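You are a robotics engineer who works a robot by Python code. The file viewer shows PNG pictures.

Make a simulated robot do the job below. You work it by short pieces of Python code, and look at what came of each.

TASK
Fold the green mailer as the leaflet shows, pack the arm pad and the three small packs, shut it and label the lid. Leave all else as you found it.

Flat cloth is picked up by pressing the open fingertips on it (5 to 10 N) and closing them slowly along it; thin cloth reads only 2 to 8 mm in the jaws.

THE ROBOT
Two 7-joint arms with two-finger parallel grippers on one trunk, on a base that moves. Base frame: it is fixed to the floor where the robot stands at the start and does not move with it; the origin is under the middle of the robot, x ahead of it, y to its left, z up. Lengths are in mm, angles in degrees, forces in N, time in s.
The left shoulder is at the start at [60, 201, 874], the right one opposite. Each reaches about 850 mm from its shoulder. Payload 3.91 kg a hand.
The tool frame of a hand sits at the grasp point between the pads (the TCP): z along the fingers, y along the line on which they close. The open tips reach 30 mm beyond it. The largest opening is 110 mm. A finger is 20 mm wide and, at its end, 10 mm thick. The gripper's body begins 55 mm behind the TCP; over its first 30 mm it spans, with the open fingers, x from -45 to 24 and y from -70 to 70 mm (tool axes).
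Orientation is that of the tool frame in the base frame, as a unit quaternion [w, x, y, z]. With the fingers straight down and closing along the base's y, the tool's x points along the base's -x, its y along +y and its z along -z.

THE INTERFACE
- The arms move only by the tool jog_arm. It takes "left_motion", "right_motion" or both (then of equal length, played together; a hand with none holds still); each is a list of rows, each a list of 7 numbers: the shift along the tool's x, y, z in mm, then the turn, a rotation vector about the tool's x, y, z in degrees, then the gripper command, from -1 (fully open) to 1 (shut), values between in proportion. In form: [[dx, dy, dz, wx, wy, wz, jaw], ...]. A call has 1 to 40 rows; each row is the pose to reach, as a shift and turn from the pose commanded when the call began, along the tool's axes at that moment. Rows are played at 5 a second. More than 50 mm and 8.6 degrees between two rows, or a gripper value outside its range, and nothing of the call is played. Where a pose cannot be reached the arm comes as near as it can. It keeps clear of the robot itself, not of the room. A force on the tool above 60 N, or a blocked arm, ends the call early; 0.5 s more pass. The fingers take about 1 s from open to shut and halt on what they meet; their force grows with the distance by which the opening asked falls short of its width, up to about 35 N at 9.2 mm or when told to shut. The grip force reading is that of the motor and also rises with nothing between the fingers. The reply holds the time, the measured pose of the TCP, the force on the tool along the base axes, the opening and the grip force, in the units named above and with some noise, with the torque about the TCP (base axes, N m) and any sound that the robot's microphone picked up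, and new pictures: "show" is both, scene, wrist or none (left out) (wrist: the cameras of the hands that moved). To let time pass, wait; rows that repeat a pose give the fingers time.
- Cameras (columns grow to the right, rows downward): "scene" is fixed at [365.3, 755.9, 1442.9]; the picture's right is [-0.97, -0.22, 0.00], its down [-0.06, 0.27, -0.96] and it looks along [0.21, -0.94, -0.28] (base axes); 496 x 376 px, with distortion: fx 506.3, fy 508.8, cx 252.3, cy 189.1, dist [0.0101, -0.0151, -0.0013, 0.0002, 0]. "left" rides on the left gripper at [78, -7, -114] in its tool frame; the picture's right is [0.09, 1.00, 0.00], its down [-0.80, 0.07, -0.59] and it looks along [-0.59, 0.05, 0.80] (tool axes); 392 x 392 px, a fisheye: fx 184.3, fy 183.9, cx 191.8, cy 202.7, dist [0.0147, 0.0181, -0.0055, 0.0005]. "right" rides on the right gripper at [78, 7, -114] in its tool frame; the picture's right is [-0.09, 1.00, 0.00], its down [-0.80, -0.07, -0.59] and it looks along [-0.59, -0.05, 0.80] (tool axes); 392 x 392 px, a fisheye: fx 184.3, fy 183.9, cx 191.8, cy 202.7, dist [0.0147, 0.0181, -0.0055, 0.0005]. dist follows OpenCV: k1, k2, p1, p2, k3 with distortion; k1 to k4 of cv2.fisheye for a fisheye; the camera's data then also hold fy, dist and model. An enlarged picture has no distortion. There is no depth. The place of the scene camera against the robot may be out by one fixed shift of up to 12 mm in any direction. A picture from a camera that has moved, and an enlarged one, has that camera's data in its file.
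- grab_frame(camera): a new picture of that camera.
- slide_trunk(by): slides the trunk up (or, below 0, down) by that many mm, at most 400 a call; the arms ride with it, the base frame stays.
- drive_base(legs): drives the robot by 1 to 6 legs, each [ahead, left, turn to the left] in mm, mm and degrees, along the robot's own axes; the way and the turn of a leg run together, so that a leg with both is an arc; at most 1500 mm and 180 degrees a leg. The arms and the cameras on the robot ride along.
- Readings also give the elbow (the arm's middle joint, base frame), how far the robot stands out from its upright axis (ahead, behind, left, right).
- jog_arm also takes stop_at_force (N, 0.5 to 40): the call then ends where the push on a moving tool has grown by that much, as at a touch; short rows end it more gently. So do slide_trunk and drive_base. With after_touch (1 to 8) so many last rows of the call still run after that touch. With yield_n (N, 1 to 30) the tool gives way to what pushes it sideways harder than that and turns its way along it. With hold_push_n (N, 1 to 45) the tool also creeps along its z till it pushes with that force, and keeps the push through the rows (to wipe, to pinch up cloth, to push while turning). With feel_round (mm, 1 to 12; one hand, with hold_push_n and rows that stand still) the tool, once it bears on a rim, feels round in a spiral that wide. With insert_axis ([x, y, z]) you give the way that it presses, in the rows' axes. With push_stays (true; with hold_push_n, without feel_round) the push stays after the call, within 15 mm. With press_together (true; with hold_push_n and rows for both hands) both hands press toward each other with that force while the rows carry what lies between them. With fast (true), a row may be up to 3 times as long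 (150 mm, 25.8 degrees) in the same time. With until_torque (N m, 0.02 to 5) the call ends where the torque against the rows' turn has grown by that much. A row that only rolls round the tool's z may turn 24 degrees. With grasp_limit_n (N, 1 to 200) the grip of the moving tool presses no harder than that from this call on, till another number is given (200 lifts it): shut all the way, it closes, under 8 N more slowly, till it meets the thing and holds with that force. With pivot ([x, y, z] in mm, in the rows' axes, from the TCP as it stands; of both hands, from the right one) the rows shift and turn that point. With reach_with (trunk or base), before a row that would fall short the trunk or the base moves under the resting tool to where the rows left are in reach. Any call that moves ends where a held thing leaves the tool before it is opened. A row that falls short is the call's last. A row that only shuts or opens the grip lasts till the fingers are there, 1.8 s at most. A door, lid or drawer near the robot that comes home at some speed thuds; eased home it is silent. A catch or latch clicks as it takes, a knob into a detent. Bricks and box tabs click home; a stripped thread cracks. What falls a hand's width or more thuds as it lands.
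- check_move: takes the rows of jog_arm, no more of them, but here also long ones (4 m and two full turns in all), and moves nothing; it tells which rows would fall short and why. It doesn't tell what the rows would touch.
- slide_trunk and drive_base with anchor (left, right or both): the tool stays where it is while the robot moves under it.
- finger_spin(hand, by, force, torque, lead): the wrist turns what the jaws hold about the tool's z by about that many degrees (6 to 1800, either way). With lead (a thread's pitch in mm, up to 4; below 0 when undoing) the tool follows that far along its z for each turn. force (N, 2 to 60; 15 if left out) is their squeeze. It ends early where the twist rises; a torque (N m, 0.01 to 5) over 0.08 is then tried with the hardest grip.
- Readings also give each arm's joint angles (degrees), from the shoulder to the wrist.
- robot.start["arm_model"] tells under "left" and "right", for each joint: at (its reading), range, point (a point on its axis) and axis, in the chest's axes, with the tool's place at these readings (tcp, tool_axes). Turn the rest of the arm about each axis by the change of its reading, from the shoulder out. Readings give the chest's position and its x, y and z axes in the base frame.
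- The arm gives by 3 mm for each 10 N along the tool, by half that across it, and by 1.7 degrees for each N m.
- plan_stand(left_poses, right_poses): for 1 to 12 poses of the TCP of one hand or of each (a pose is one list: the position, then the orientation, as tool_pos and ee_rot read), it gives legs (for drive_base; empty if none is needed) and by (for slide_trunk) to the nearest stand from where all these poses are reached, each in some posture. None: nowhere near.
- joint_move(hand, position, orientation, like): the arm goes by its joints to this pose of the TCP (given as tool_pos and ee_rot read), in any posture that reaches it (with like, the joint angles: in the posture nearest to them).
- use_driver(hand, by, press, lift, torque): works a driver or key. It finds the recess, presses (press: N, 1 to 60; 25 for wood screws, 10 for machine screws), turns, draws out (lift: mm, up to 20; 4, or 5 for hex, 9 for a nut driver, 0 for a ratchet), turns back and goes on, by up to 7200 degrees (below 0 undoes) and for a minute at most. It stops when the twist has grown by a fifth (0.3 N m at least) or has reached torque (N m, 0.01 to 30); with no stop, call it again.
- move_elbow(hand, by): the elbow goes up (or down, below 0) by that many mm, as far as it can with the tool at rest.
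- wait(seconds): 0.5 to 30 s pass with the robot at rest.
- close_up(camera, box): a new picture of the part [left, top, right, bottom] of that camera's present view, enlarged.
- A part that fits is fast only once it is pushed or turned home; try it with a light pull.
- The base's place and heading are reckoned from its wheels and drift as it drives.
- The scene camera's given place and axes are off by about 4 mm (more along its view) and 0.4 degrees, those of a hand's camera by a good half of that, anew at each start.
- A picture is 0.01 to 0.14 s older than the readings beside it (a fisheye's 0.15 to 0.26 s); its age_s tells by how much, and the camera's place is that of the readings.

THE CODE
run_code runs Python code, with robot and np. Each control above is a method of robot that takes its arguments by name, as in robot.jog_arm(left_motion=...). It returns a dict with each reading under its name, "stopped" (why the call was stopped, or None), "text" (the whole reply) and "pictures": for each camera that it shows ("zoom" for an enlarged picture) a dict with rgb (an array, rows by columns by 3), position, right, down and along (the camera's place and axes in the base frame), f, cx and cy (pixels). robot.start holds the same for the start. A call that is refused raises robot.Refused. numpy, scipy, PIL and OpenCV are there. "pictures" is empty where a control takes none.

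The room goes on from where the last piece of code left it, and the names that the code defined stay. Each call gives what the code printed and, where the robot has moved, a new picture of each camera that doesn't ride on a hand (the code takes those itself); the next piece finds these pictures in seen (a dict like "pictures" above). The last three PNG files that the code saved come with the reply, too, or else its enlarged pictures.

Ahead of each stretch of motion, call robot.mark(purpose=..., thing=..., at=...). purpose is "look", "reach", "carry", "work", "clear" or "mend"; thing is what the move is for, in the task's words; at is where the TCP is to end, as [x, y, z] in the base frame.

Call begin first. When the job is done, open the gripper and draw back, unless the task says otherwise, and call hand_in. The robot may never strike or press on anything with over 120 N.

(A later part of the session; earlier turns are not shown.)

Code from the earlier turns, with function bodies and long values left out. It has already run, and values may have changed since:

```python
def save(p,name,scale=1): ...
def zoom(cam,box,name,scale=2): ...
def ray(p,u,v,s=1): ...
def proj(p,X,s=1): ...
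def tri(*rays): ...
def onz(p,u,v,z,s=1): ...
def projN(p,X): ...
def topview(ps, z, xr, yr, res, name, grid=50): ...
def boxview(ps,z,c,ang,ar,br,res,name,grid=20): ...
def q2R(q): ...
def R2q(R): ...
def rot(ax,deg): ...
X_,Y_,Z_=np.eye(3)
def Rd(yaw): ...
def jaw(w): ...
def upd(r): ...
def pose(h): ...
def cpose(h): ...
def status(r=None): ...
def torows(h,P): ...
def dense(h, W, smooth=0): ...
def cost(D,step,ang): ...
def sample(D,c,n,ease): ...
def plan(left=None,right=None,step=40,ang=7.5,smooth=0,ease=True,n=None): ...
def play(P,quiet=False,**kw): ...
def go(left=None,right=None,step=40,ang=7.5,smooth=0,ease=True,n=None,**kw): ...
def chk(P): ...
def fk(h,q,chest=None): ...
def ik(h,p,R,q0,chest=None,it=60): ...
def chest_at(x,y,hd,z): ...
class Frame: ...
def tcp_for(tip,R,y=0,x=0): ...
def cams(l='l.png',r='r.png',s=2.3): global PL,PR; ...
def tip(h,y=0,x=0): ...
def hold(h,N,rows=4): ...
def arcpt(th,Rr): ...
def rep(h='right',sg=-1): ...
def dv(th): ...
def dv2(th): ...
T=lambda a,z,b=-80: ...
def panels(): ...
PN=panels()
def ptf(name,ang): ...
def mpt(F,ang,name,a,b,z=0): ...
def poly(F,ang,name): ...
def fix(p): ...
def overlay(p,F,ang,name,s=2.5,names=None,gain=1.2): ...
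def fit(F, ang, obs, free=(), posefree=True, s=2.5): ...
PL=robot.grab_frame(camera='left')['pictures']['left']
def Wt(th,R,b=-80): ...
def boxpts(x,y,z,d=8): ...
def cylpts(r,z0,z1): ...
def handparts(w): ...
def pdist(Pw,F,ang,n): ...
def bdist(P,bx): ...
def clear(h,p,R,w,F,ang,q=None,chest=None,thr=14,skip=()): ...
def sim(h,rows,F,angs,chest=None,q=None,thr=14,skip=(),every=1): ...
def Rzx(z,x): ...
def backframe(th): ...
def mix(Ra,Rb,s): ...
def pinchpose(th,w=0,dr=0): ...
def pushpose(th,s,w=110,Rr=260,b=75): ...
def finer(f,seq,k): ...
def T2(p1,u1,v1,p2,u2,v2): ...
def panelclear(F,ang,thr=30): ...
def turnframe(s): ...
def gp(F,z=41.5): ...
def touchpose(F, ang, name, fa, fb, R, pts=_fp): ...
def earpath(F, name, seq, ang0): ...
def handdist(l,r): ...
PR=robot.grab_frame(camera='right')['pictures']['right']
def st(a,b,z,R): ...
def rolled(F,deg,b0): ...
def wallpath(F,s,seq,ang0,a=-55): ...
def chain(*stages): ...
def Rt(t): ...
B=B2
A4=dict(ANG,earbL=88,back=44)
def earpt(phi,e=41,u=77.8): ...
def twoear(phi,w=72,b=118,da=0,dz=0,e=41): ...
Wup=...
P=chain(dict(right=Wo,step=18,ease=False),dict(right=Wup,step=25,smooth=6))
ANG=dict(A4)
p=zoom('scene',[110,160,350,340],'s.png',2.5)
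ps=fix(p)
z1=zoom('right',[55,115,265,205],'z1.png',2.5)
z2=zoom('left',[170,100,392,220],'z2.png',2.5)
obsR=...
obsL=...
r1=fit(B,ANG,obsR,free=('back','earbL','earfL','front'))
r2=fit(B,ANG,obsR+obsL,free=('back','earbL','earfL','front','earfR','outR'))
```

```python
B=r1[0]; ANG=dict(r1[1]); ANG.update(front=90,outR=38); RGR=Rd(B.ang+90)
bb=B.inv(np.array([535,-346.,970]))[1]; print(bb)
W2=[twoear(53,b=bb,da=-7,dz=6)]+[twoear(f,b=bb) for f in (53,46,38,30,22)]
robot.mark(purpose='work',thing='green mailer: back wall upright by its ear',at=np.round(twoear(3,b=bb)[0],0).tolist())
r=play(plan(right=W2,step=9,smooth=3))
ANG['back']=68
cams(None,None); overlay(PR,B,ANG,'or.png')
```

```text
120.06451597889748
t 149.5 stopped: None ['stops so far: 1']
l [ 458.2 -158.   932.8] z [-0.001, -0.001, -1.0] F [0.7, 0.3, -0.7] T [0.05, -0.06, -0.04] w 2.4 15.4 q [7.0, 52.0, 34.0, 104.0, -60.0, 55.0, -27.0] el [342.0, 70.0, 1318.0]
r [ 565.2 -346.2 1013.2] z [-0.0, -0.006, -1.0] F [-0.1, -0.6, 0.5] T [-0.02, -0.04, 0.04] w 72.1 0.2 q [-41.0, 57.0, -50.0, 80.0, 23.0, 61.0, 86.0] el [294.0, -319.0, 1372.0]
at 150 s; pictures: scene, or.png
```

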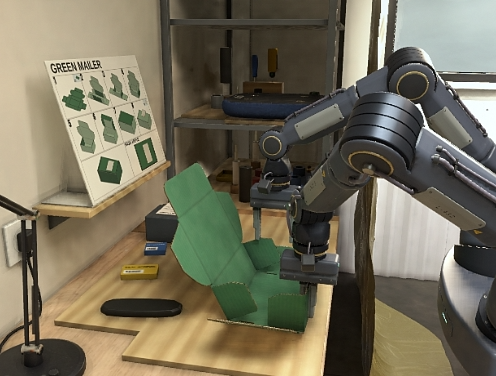

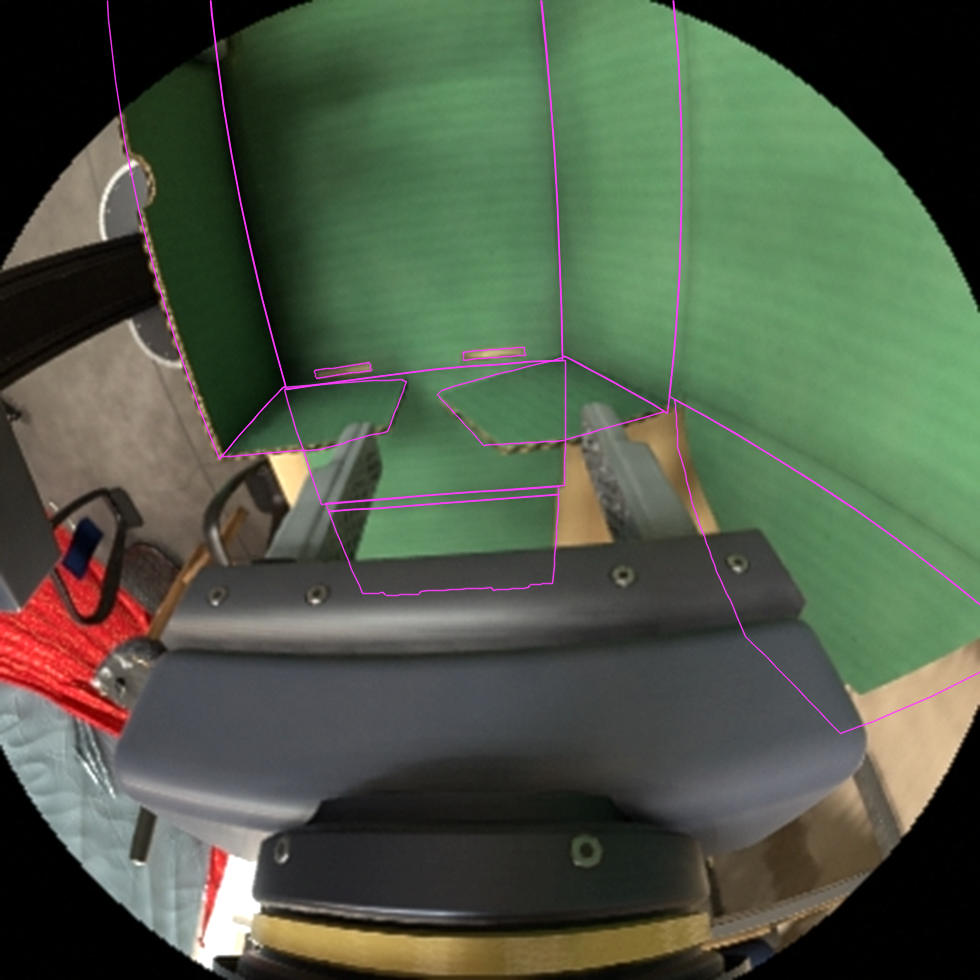

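```python
W2=[twoear(f,b=bb) for f in (16,10,6,3)]
r=play(plan(right=W2,step=4.5,smooth=2))
ANG['back']=87
cams(None,None); overlay(PR,B,ANG,'or.png')
p=zoom('scene',[130,120,370,340],'s.png',2.5); ps=fix(p); overlay(ps,B,ANG,'os.png')
print(np.round(B.inv(tip('right')),1))
```

```text
t 151.4 stopped: None ['stops so far: 1']
l [ 458.1 -158.1  932.9] z [0.001, -0.001, -1.0] F [-0.2, 0.4, 0.8] T [0.01, -0.06, -0.02] w 2.4 15.2 q [7.0, 52.0, 34.0, 104.0, -60.0, 55.0, -27.0] el [346.0, 69.0, 1319.0]
r [ 536.  -345.6 1004.6] z [0.003, -0.006, -1.0] F [-0.6, 0.8, 3.2] T [-0.04, -0.14, -0.06] w 71.8 0.1 q [-44.0, 55.0, -51.0, 87.0, 23.0, 56.0, 85.0] el [277.0, -318.0, 1386.0]
[ -3.8 119.8  80. ]
at 151 s; pictures: scene, or.png, s.png, os.png
```

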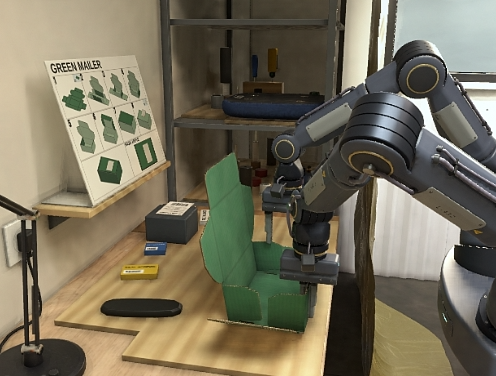

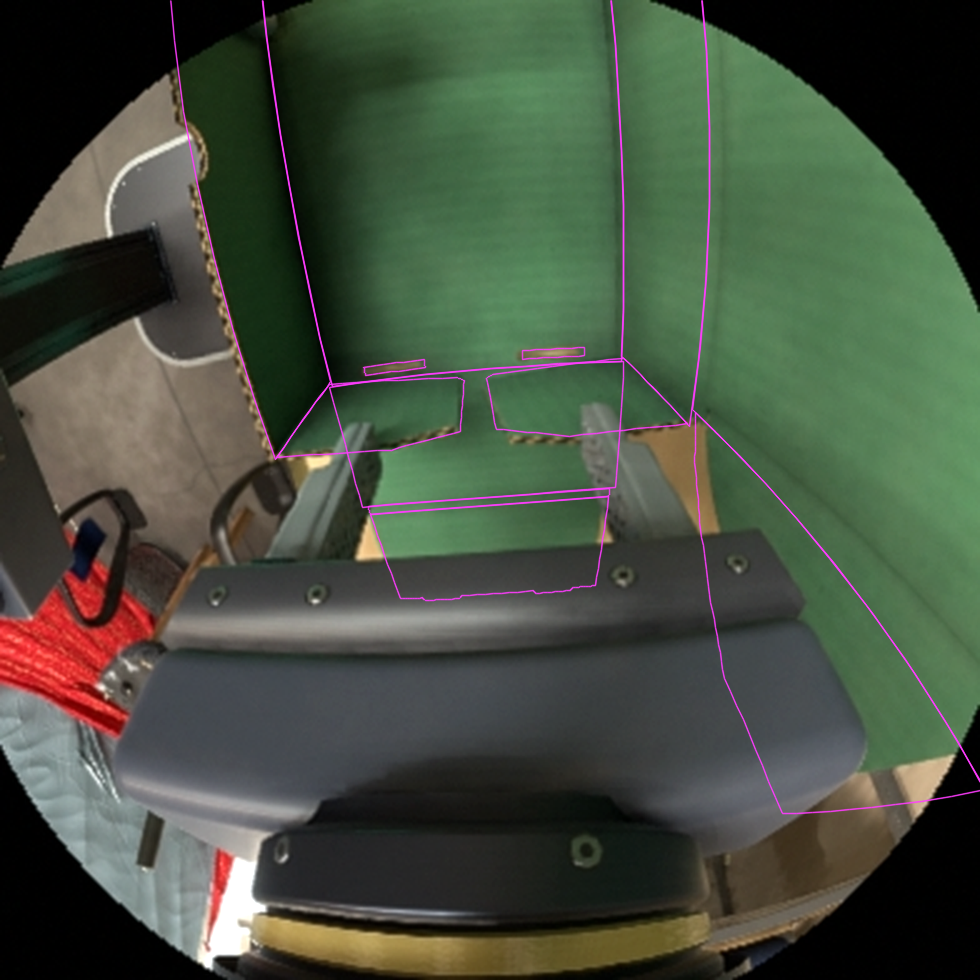

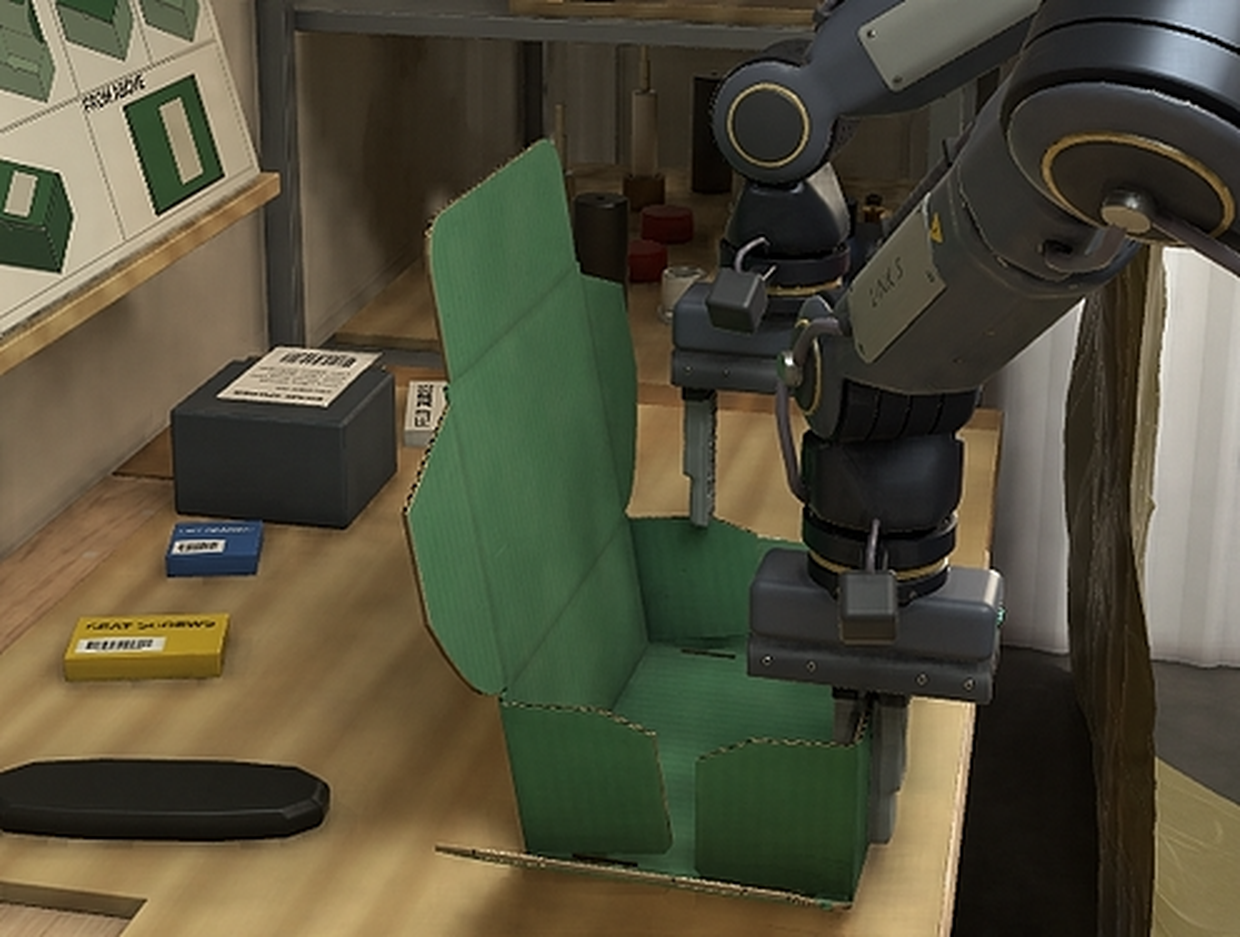

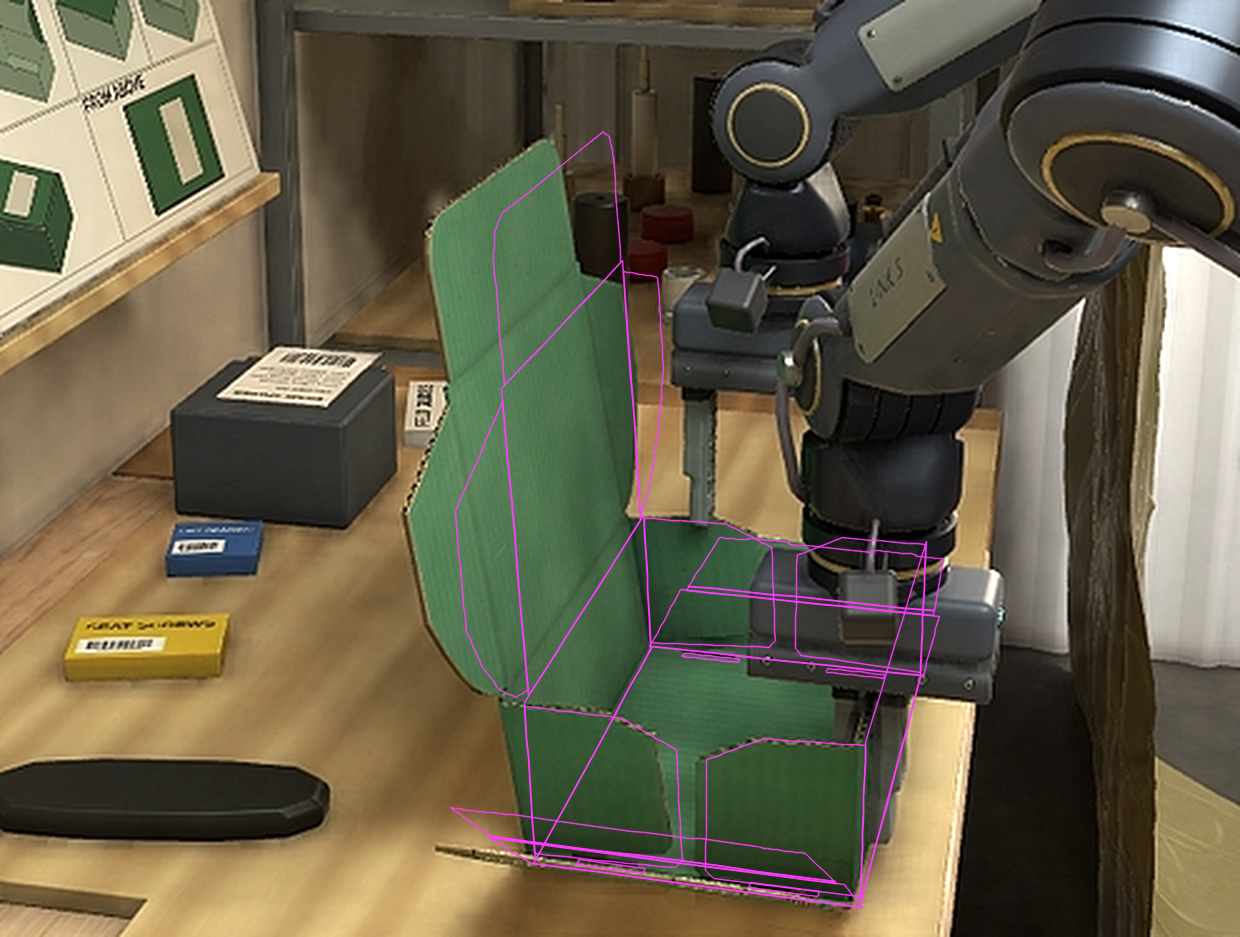

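```python
def lidfit(ps,pts):
    return fit(B,ANG,[(ps,)+q for q in pts],free=('back','lid'),posefree=False)
lidfit(ps,[(449,383,'lid',-307.5,-110),(580,270,'lid',-307.5,110),(503,699,'back',-158,-117),(626,515,'back',-158,117),(404,512,'flapR',-270,-184)])
print(PN['flapR'],PN['tuck'])
w=(tcp_for(B(-0.5,bb,76.8),RGR),RGR,72)
r=play(plan(right=[w],n=4))
cams(None,None); overlay(PR,B,ANG,'or.png')
p=zoom('scene',[130,120,370,340],'s.png',2.5); ps=fix(p); overlay(ps,B,ANG,'os.png')
print(np.round(B.inv(tip('right')),1))
```

```text
fit [ 534.4 -225.9  894.6] -180.98 {'back': 79.8, 'lid': 0.6} res [3.2 4.2 1.4 0.2 7.9]
('lid', ((0, -110), (-1, 0)), [(-161.0, -110), (-166.0, -128), (-180.0, -149), (-200.0, -168), (-224.0, -184), (-278.0, -184), (-301.5, -110)]) ('lid', ((-307.5, 0), (0, 1)), [(-307.5, 106), (-365.5, 106), (-377.5, 101), (-382.5, 89), (-382.5, -89), (-377.5, -101), (-365.5, -106), (-307.5, -106)])
t 152.5 stopped: None ['stops so far: 1']
l [ 458.1 -158.1  932.8] z [0.001, -0.001, -1.0] F [0.2, -0.4, -0.4] T [0.1, -0.06, -0.02] w 2.4 15.2 q [7.0, 52.0, 34.0, 104.0, -60.0, 55.0, -27.0] el [346.0, 69.0, 1319.0]
r [ 532.4 -345.6 1003.6] z [0.003, -0.006, -1.0] F [-1.2, 0.4, 4.6] T [-0.04, -0.18, 0.0] w 71.7 0.1 q [-45.0, 55.0, -51.0, 88.0, 23.0, 55.0, 85.0] el [274.0, -315.0, 1386.0]
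[ -0.2 119.9  79. ]
at 153 s; pictures: scene, or.png, s.png, os.png
```

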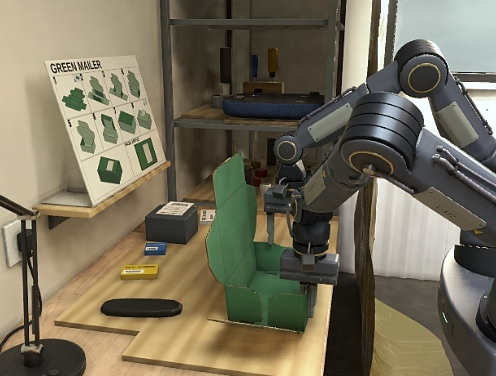

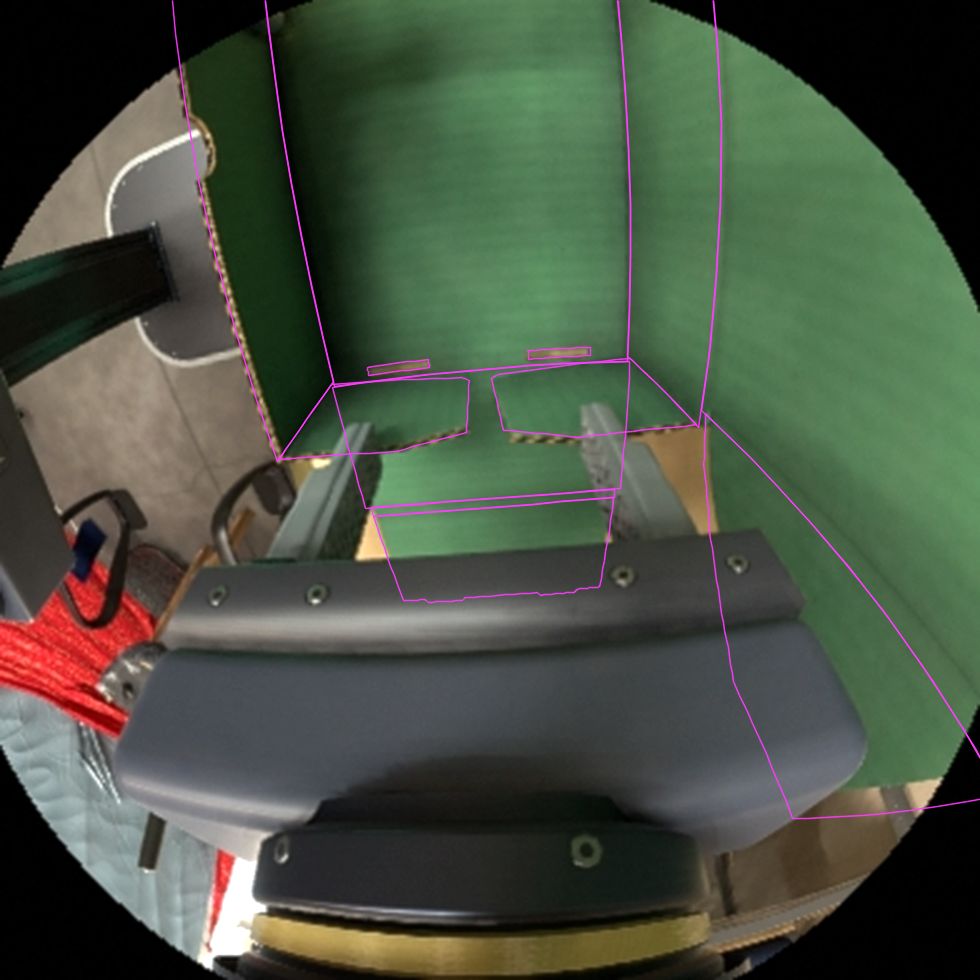

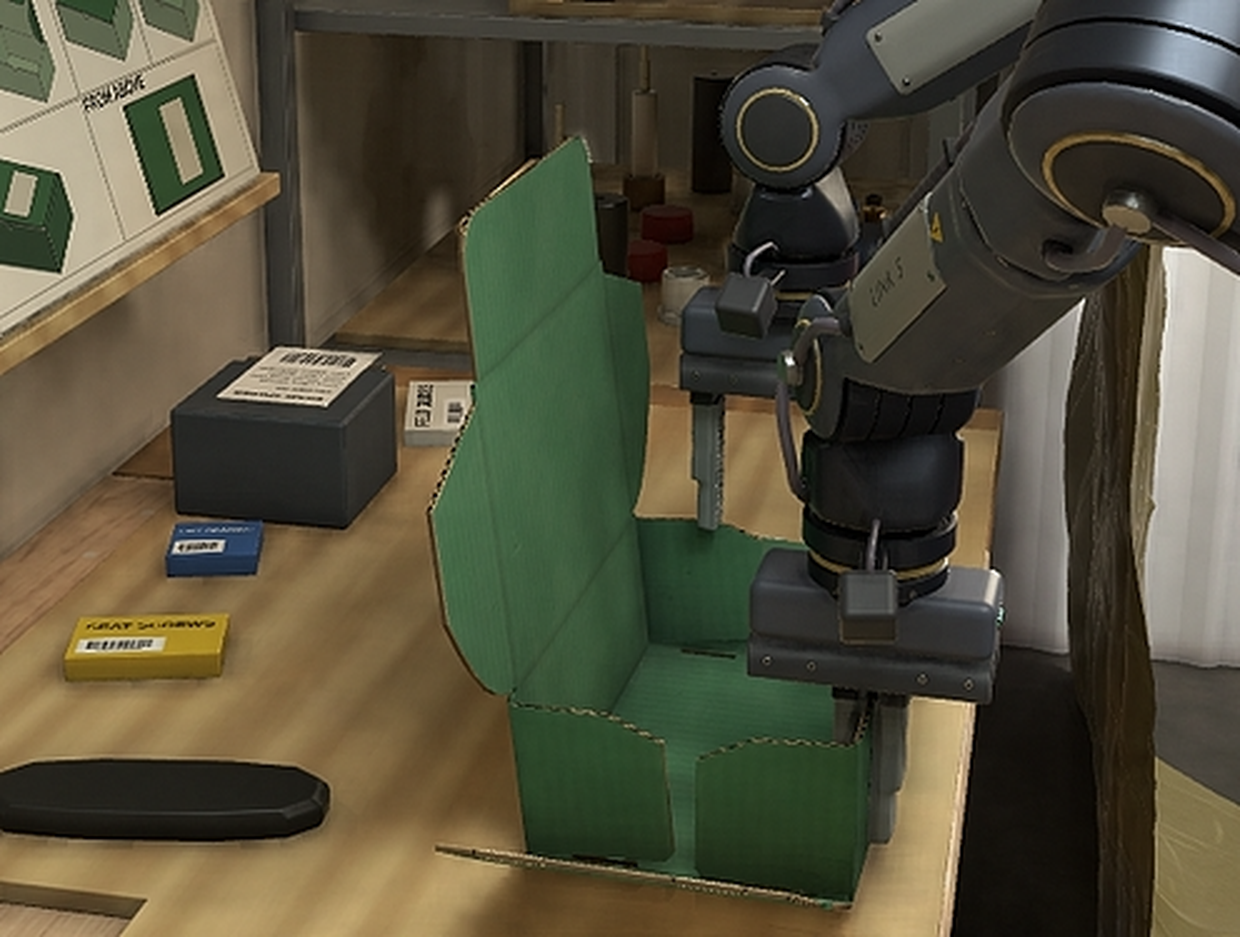

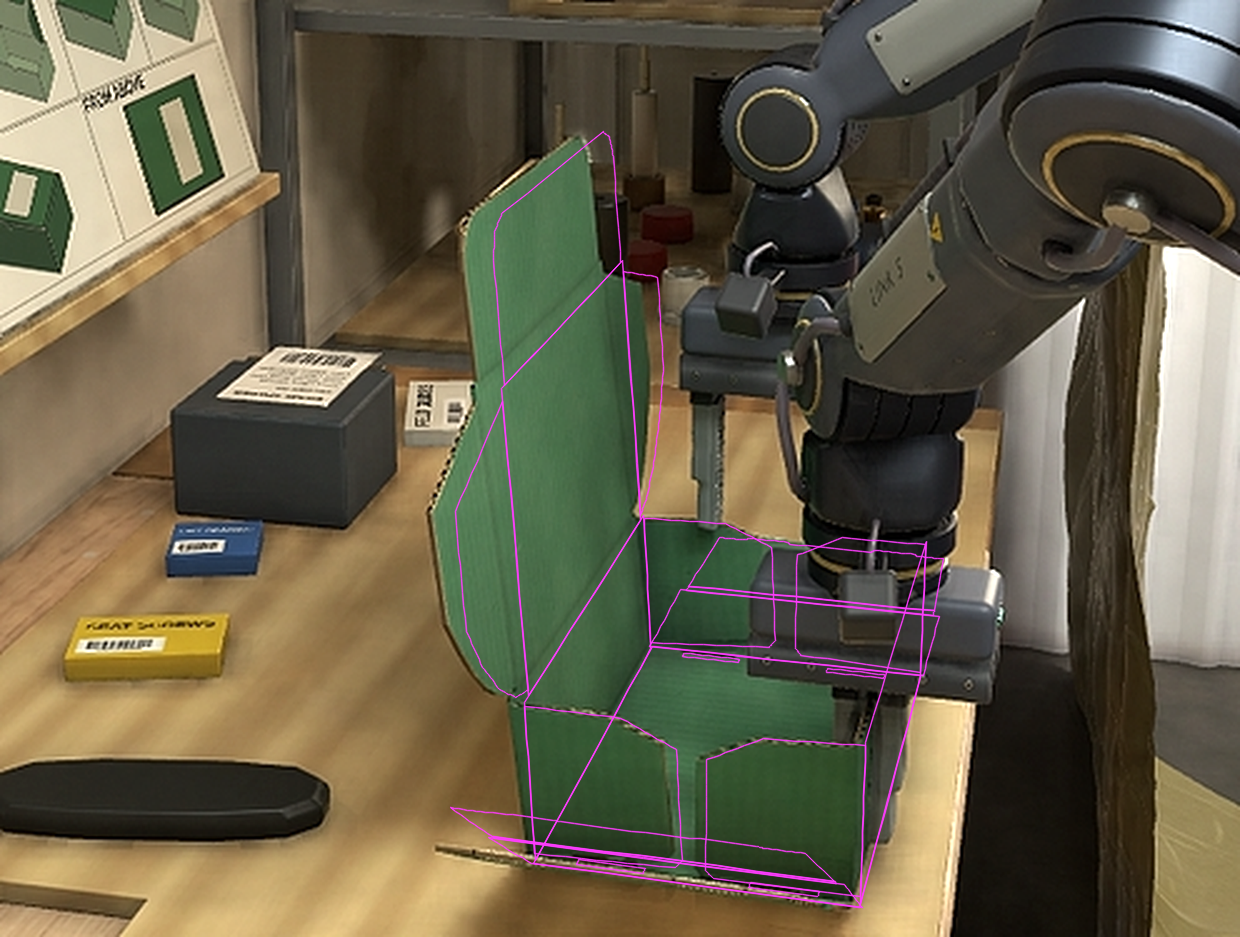

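```python
print(fit(B,ANG,[(ps,476,384,'lid',-307.5,-110),(ps,602,262,'lid',-307.5,110),(ps,513,700,'back',-158,-117),(ps,636,515,'back',-158,117),(ps,528,853,'base',-76.7,-118),(ps,650,643,'base',-76.7,118),(ps,852,903,'base',77,-119),(ps,708,654,'base',-40.5,113.7)],free=('back','lid')) and '')
hp=handparts(0)['f+']
for z in sorted(set(np.round(hp[:,2])))[::3]: print(z,hp[np.round(hp[:,2])==z][:,1].max(),end='; ')
def Rtau(F,s,t): return rot(F.a,-s*t)@Rd(F.ang+180)
def pose2(F,s,C,t,w,a0=0):
    R=Rtau(F,s,t); return (tcp_for(F(a0,s*(119.8-C[0]),C[1]),R),R,w)
def nt(t):
    t=np.radians(t); return np.array([np.cos(t),np.sin(t)]),np.array([np.sin(t),-np.cos(t)])
def stageA(th,rho,t,w,gap=0):
    n,tt=nt(t); f=np.radians(th); u=np.array([-np.cos(f),np.sin(f)]); m=np.array([-np.sin(f),-np.cos(f)])
    J=rho*u+2.3*m
    prof=np.array([J-k*tt+(5 if k>25 else 0)*n for k in range(0,86,1)])
    ins=prof@u<=167; pen=(2.3-prof[ins]@m).max()
    J=J+m*(pen+gap); return J-n*(10+w/2),t,w
def stageB(th,r,t,w):
    n,tt=nt(t); f=np.radians(th); u=np.array([np.sin(f),np.cos(f)]); m=np.array([-np.cos(f),np.sin(f)])
    P_=np.array([0,81.])+r*u+2.3*m
    return P_-n*(w/2+(10 if th<90-t else 0)),t,w
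def stageC(th,r,t,od=-3.5):
    n,tt=nt(t); f=np.radians(th); u=np.array([np.sin(f),np.cos(f)]); m=np.array([-np.cos(f),np.sin(f)])
    I=np.array([6.5,81.])+r*u+2.3*m; w=(I[0]-od)/n[0]
    return I-n*w/2,t,w
SA=[stageA(*q) for q in [(33,146,44,0,8),(42,148,42,4),(54,151,38,22),(66,154,34,42),(78,156,31,58),(88,157,30,64)]]
SB=[stageB(*q) for q in [(8,74,30,64),(20,70,30,64),(32,67,30,64),(45,64,30,64),(59,63,30,64),(75,54,30,64),(90,51.5,30,64)]]
SC=[stageC(*q) for q in [(105,47,24),(120,49,18),(135,52,13),(150,56,8),(162,60,4),(172,62,1)]]
for C,t,w in SA+SB+SC:
    n,tt=nt(t); print(np.round(C,1),t,round(w,1),'O',np.round(C-n*w/2,1),'I',np.round(C+n*w/2,1))
```

```text
fit [ 537.2 -228.6  894.6] -181.38 {'back': 85.1, 'lid': -1.8} res [0.8 1.8 1.  1.5 1.6 1.3 0.4 0.6]

-55.0 15.0; -39.0 15.0; -22.0 15.0; -6.0 15.0; 9.0 10.0; 22.0 10.0; [-137.8   60. ] 44 0 O [-137.8   60. ] I [-137.8   60. ]
[-121.8   87.8] 42 4 O [-123.3   86.5] I [-120.3   89.2]
[-107.2  107.9] 38 22 O [-115.8  101.1] I [-98.5 114.7]
[-90.4 122.4] 34 42 O [-107.8  110.7] I [-73.  134.2]
[-68.1 132. ] 31 58 O [-93.  117.1] I [-43.3 147. ]
[-44.2 135.8] 30 64 O [-71.9 119.8] I [-16.4 151.8]
[-28.4 133.6] 30 64 O [-56.1 117.6] I [ -0.6 149.6]
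[-14.6 126.6] 30 64 O [-42.3 110.6] I [ 13.1 142.6]
[ -2.8 118. ] 30 64 O [-30.5 102. ] I [ 24.9 134. ]
[  7.3 106.9] 30 64 O [-20.5  90.9] I [ 35.  122.9]
[16.4 94.4] 30 64 O [-11.3  78.4] I [ 44.2 110.4]
[23.9 81.2] 30 64 O [-3.9 65.2] I [51.6 97.2]
[23.8 67.3] 30 64 O [-3.9 51.3] I [51.5 83.3]
[24.5 58.6] 24 61.3 O [-3.5 46.1] I [52.5 71.1]
[23.3 49.8] 18 56.3 O [-3.5 41.1] I [50.1 58.5]
[20.7 40.3] 13 49.7 O [-3.5 34.7] I [44.9 45.9]
[16.5 30.8] 8 40.4 O [-3.5 28. ] I [36.5 33.7]
[11.9 23.6] 4 30.8 O [-3.5 22.5] I [27.2 24.6]
[ 7.  19.7] 1 20.9 O [-3.5 19.6] I [17.4 19.9]
at 153 s; pictures: none, as the robot has not moved
```

```python
BL=Frame((535.8,-228.0),-181.2,894.6)
ANG.update(back=87,lid=-1.5,front=87,outR=34)
s0=pose2(BL,-1,*SA[0]); Rh=s0[1]; pl,Rl=cpose('left')
def wp(F,a,b,z,R,w): return (tcp_for(F(a,b,z),R),R,w)
Wt=[wp(BL,79,-72,96,Rl,36),wp(BL,58,-140,128,mix(Rl,Rh,0.3),20),wp(BL,22,-240,140,mix(Rl,Rh,0.68),4),wp(BL,4,-287,112,mix(Rl,Rh,0.9),0),wp(BL,0,-286,88,Rh,0),s0]
wr=(tcp_for(B(0.5,bb,74.3),RGR),RGR,72)
P=chain(dict(left=[(pl+Z_*1,Rl,36)],right=[wr],n=3),dict(left=Wt,step=35,smooth=8))
for i in range(3): P['left'][i]=(P['left'][i][0],P['left'][i][1],36)
print(len(P['left']))
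sim('left',P['left'],BL,ANG,every=2)
print([handdist(l,r) for l,r in zip(P['left'],P['right'])])
rows=[pose2(BL,-1,*q) for q in SA+SB+SC]
angs=[dict(ANG,outR=t) for t in (33,42,54,66,78,88)]+[dict(ANG,outR=90,spineR=t) for t in (8,20,32,45,59,75,90)]+[dict(ANG,outR=90,spineR=90,inR=t-90) for t in (105,120,135,150,162,172)]
sim('left',rows,BL,angs,thr=12)
print([handdist(l,wr) for l in rows])
```

```text
21
0 [ 459. -157.  933.] q [  7  53  33 104 -60  55 -27]  el [ 346.   72. 1317.] ['f+/base:8', 'f+/table:11', 'f-/front:13', 'f-/table:11', 'body/front:11']
2 [ 459. -157.  934.] q [  7  52  34 104 -60  55 -27]  el [ 346.   73. 1317.] ['f+/base:9', 'f+/table:11', 'f-/front:13', 'f-/table:11', 'body/front:12']
4 [ 459. -156.  987.] q [  8  46  38 103 -54  61 -30]  el [ 322.   81. 1343.] ['f-/front:13']
6 [ 466. -134. 1029.] q [ 12  41  41 100 -45  66 -33]  el [ 299.  102. 1357.] []
8 [ 479.  -97. 1045.] q [ 20  39  42  95 -36  69 -34]  el [ 283.  128. 1355.] []
10 [ 494.  -56. 1054.] q [ 27  39  42  90 -29  72 -33]  el [ 271.  151. 1348.] []
12 [ 509.  -12. 1057.] q [ 33  40  41  84 -22  75 -32]  el [ 264.  170. 1337.] []
14 [ 524.   30. 1058.] q [ 38  42  40  77 -15  79 -29]  el [ 260.  187. 1323.] []
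16 [ 536.   66. 1037.] q [ 42  46  38  72 -10  79 -24]  el [ 260.  205. 1300.] []
18 [ 542.   78. 1005.] q [ 46  50  36  71  -5  74 -18]  el [ 259.  219. 1277.] []
20 [542.  50. 976.] q [ 45  52  36  75  -5  68 -17]  el [ 269.  218. 1268.] ['f-/inR:5']
[43, 43, 43, 43, 45, 48, 68, 90, 108, 126, 149, 176, 197, 221, 245, 267, 289, 305, 311, 299, 291]
0 [542.  50. 976.] q [ 47  53  39  75  -9  68 -15]  el [ 265.  225. 1259.] ['f-/inR:2']
1 [ 541.   34. 1005.] q [ 44  49  40  78  -8  68 -11]  el [ 262.  214. 1283.] ['f-/inR:-0']
2 [ 541.   17. 1026.] q [ 41  45  39  80 -10  66  -7]  el [ 260.  200. 1306.] ['f-/inR:-0']
3 [ 541.   -1. 1042.] q [ 37  42  38  82 -12  65  -2]  el [ 261.  184. 1325.] ['f-/inR:-0']
4 [ 540.  -25. 1052.] q [ 33  40  37  84 -13  64   3]  el [ 264.  169. 1338.] ['f-/inR:-0']
5 [ 540.  -49. 1056.] q [ 29  40  37  85 -14  62   7]  el [ 269.  159. 1343.] ['f-/inR:-0']
6 [ 539.  -65. 1054.] q [ 27  40  37  86 -15  61   8]  el [ 274.  154. 1343.] ['f-/inR:-0']
7 [ 539.  -79. 1047.] q [ 26  41  36  87 -15  59  10]  el [ 280.  150. 1341.] ['f-/inR:0']
8 [ 539.  -90. 1039.] q [ 25  42  36  88 -16  57  11]  el [ 286.  146. 1338.] ['f-/inR:0']
9 [ 538. -100. 1027.] q [ 24  43  35  88 -16  55  12]  el [ 293.  143. 1333.] ['f-/inR:0']
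10 [ 538. -110. 1015.] q [ 23  45  34  89 -17  53  13]  el [ 301.  139. 1328.] ['f+/outR:9', 'f+/spineR:10', 'f-/inR:0']
11 [ 538. -117. 1002.] q [ 22  46  34  89 -18  51  13]  el [ 308.  137. 1322.] ['f+/earfR:3', 'f+/earbR:2', 'f+/outR:1', 'f+/spineR:10', 'f-/inR:0']
12 [ 538. -117.  988.] q [ 22  48  33  90 -19  49  13]  el [ 313.  138. 1315.] ['f+/earfR:3', 'f+/earbR:2', 'f+/outR:2', 'f-/inR:0']
13 [ 538. -121.  981.] q [ 17  47  29  90 -23  49  18]  el [ 319.  117. 1325.] ['f+/earfR:3', 'f+/earbR:2', 'f+/outR:1', 'f-/inR:0']
14 [ 538. -122.  973.] q [ 12  47  25  90 -27  49  23]  el [ 324.   96. 1332.] ['f+/earfR:3', 'f+/earbR:2', 'f+/outR:1', 'f-/inR:0']
15 [ 538. -122.  964.] q [  7  48  21  89 -30  50  27]  el [ 330.   79. 1336.] ['f+/earfR:3', 'f+/earbR:2', 'f+/outR:1', 'f-/inR:0']
16 [ 538. -121.  955.] q [  4  49  18  89 -34  50  31]  el [ 335.   62. 1338.] ['f+/earfR:3', 'f+/earbR:2', 'f+/outR:1', 'f+/spineR:10', 'f-/inR:0']
17 [ 538. -118.  948.] q [  1  50  15  89 -36  51  34]  el [ 339.   48. 1338.] ['f+/earfR:3', 'f+/earbR:2', 'f+/outR:1', 'f+/spineR:7', 'f-/inR:-0']
18 [ 538. -115.  944.] q [ -1  50  13  89 -38  52  35]  el [ 341.   39. 1339.] ['f+/earfR:3', 'f+/earbR:2', 'f+/outR:1', 'f+/spineR:3', 'f+/inR:11', 'f-/spineR:9', 'f-/inR:-0']
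[291, 268, 239, 208, 176, 149, 135, 124, 116, 112, 108, 103, 107, 101, 94, 88, 83, 79, 73]
at 153 s; pictures: none, as the robot has not moved
```

```python
robot.mark(purpose='reach',thing='green mailer: left side wall',at=np.round(s0[0],0).tolist())
P=chain(dict(left=[(pl+Z_*1,Rl,36)],right=[wr],n=3),dict(left=Wt[:-2],step=35,smooth=8))
for i in range(3): P['left'][i]=(P['left'][i][0],P['left'][i][1],36)
r=play(P)
print(np.round(B.inv(tip('right')),1))
cams(None,None); overlay(PL,BL,ANG,'ol.png')
z2=zoom('left',[40,50,220,230],'z2.png',2.5)
p=zoom('scene',[130,120,370,340],'s.png',2.5); ps=fix(p)
```

```text
t 158.1 stopped: None ['stops so far: 1']
l [ 540.1   77.9 1030.2] z [-0.073, -0.647, -0.759] F [-0.2, 0.0, -0.5] T [0.0, 0.01, -0.02] w 0.1 27.4 q [43.0, 47.0, 37.0, 70.0, -8.0, 79.0, -22.0] el [259.0, 209.0, 1290.0]
r [ 532.3 -345.2 1003.5] z [0.003, -0.006, -1.0] F [0.0, -0.8, 10.9] T [-0.05, 0.01, 0.02] w 71.4 0.1 q [-45.0, 55.0, -51.0, 88.0, 23.0, 56.0, 85.0] el [275.0, -318.0, 1384.0]
[ -0.1 119.5  78.9]
at 158 s; pictures: scene, ol.png, z2.png, s.png
```

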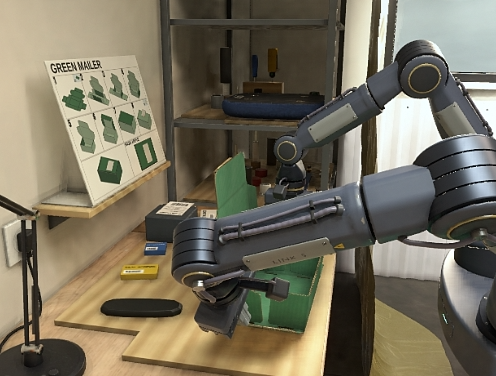

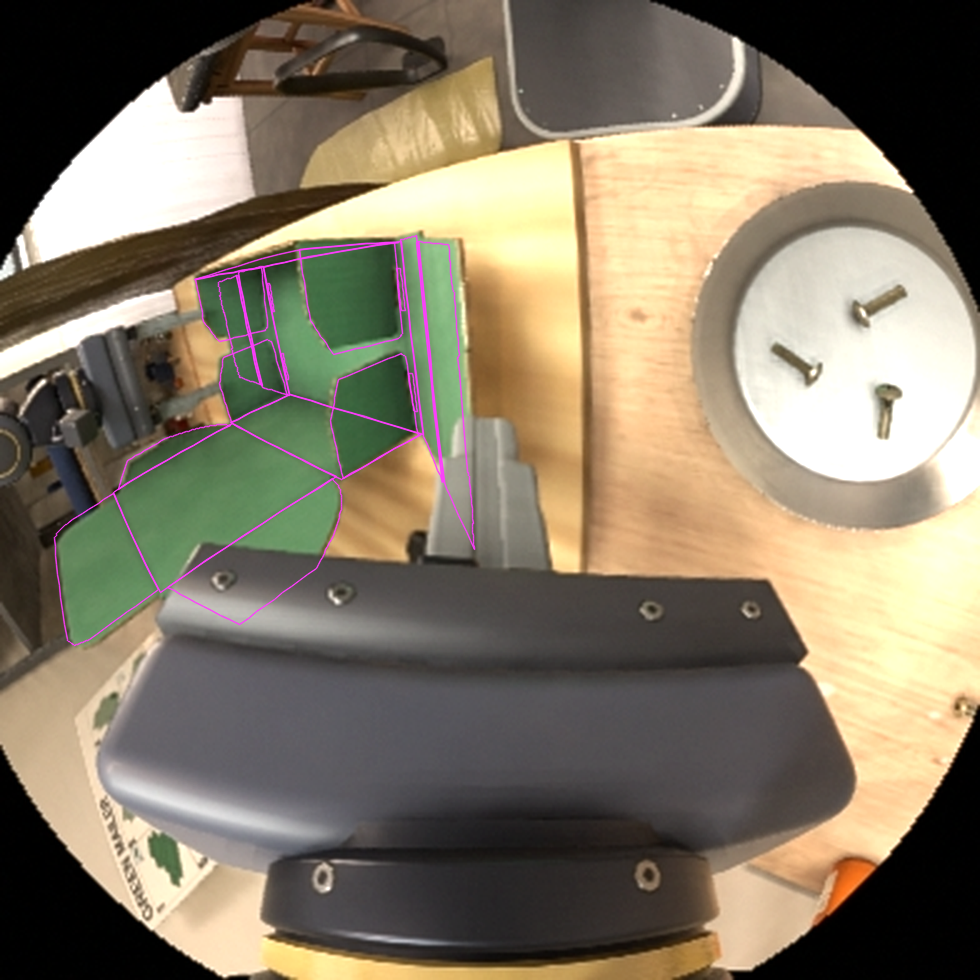

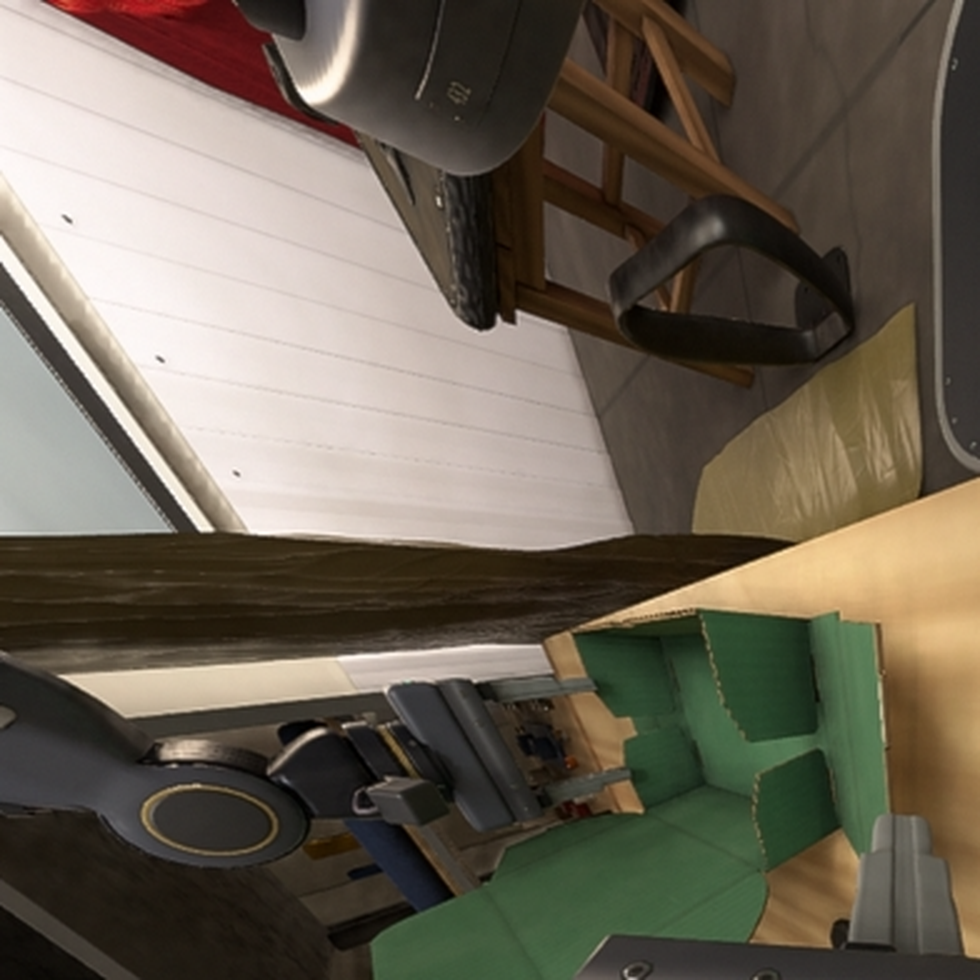

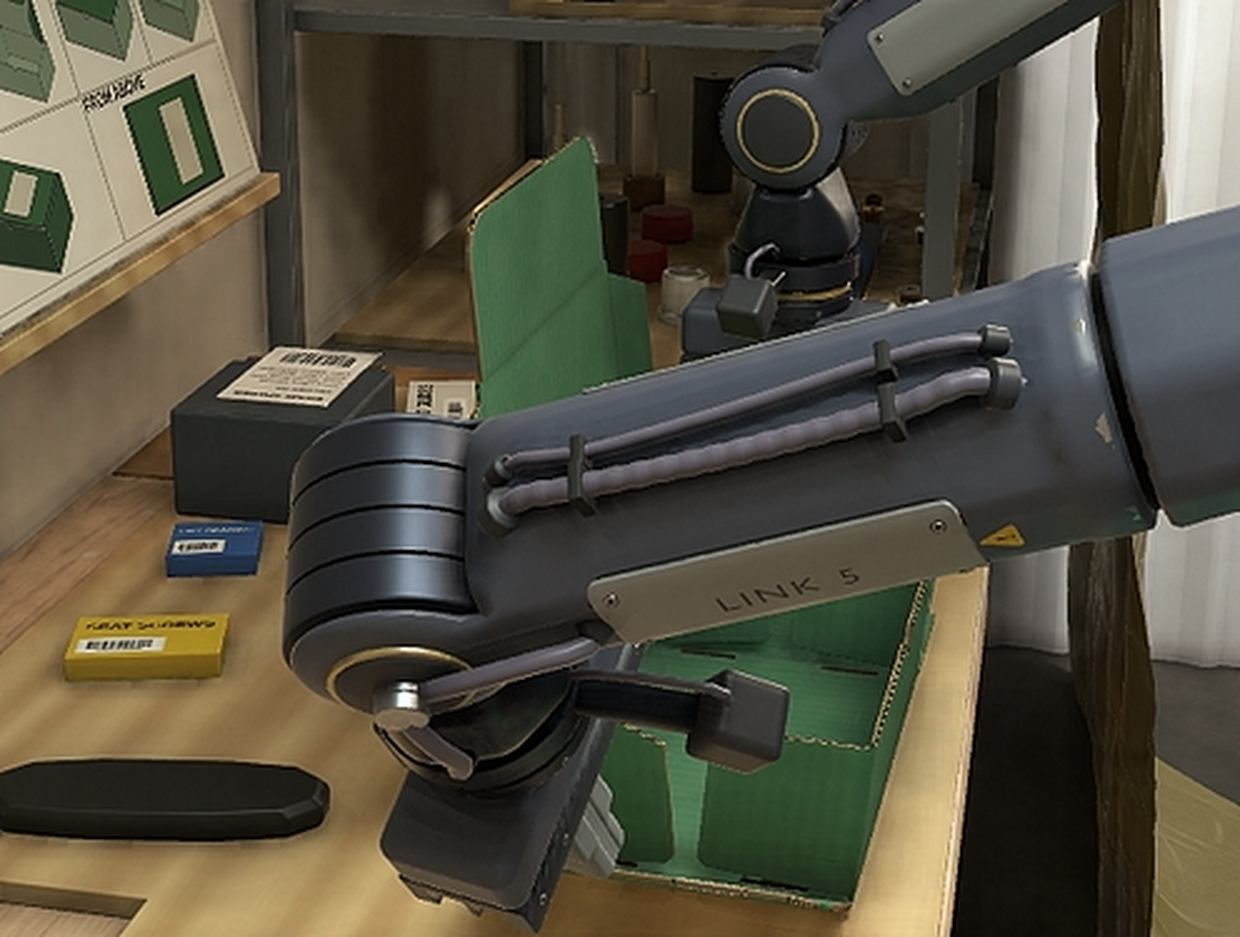

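```python
z2=zoom('left',[70,80,200,210],'z2.png',2.5)
overlay(z2,BL,ANG,'o2.png')
z1=zoom('right',[95,115,295,225],'z1.png',2.5)
```

```text
at 158 s; pictures: z2.png, o2.png, z1.png
```

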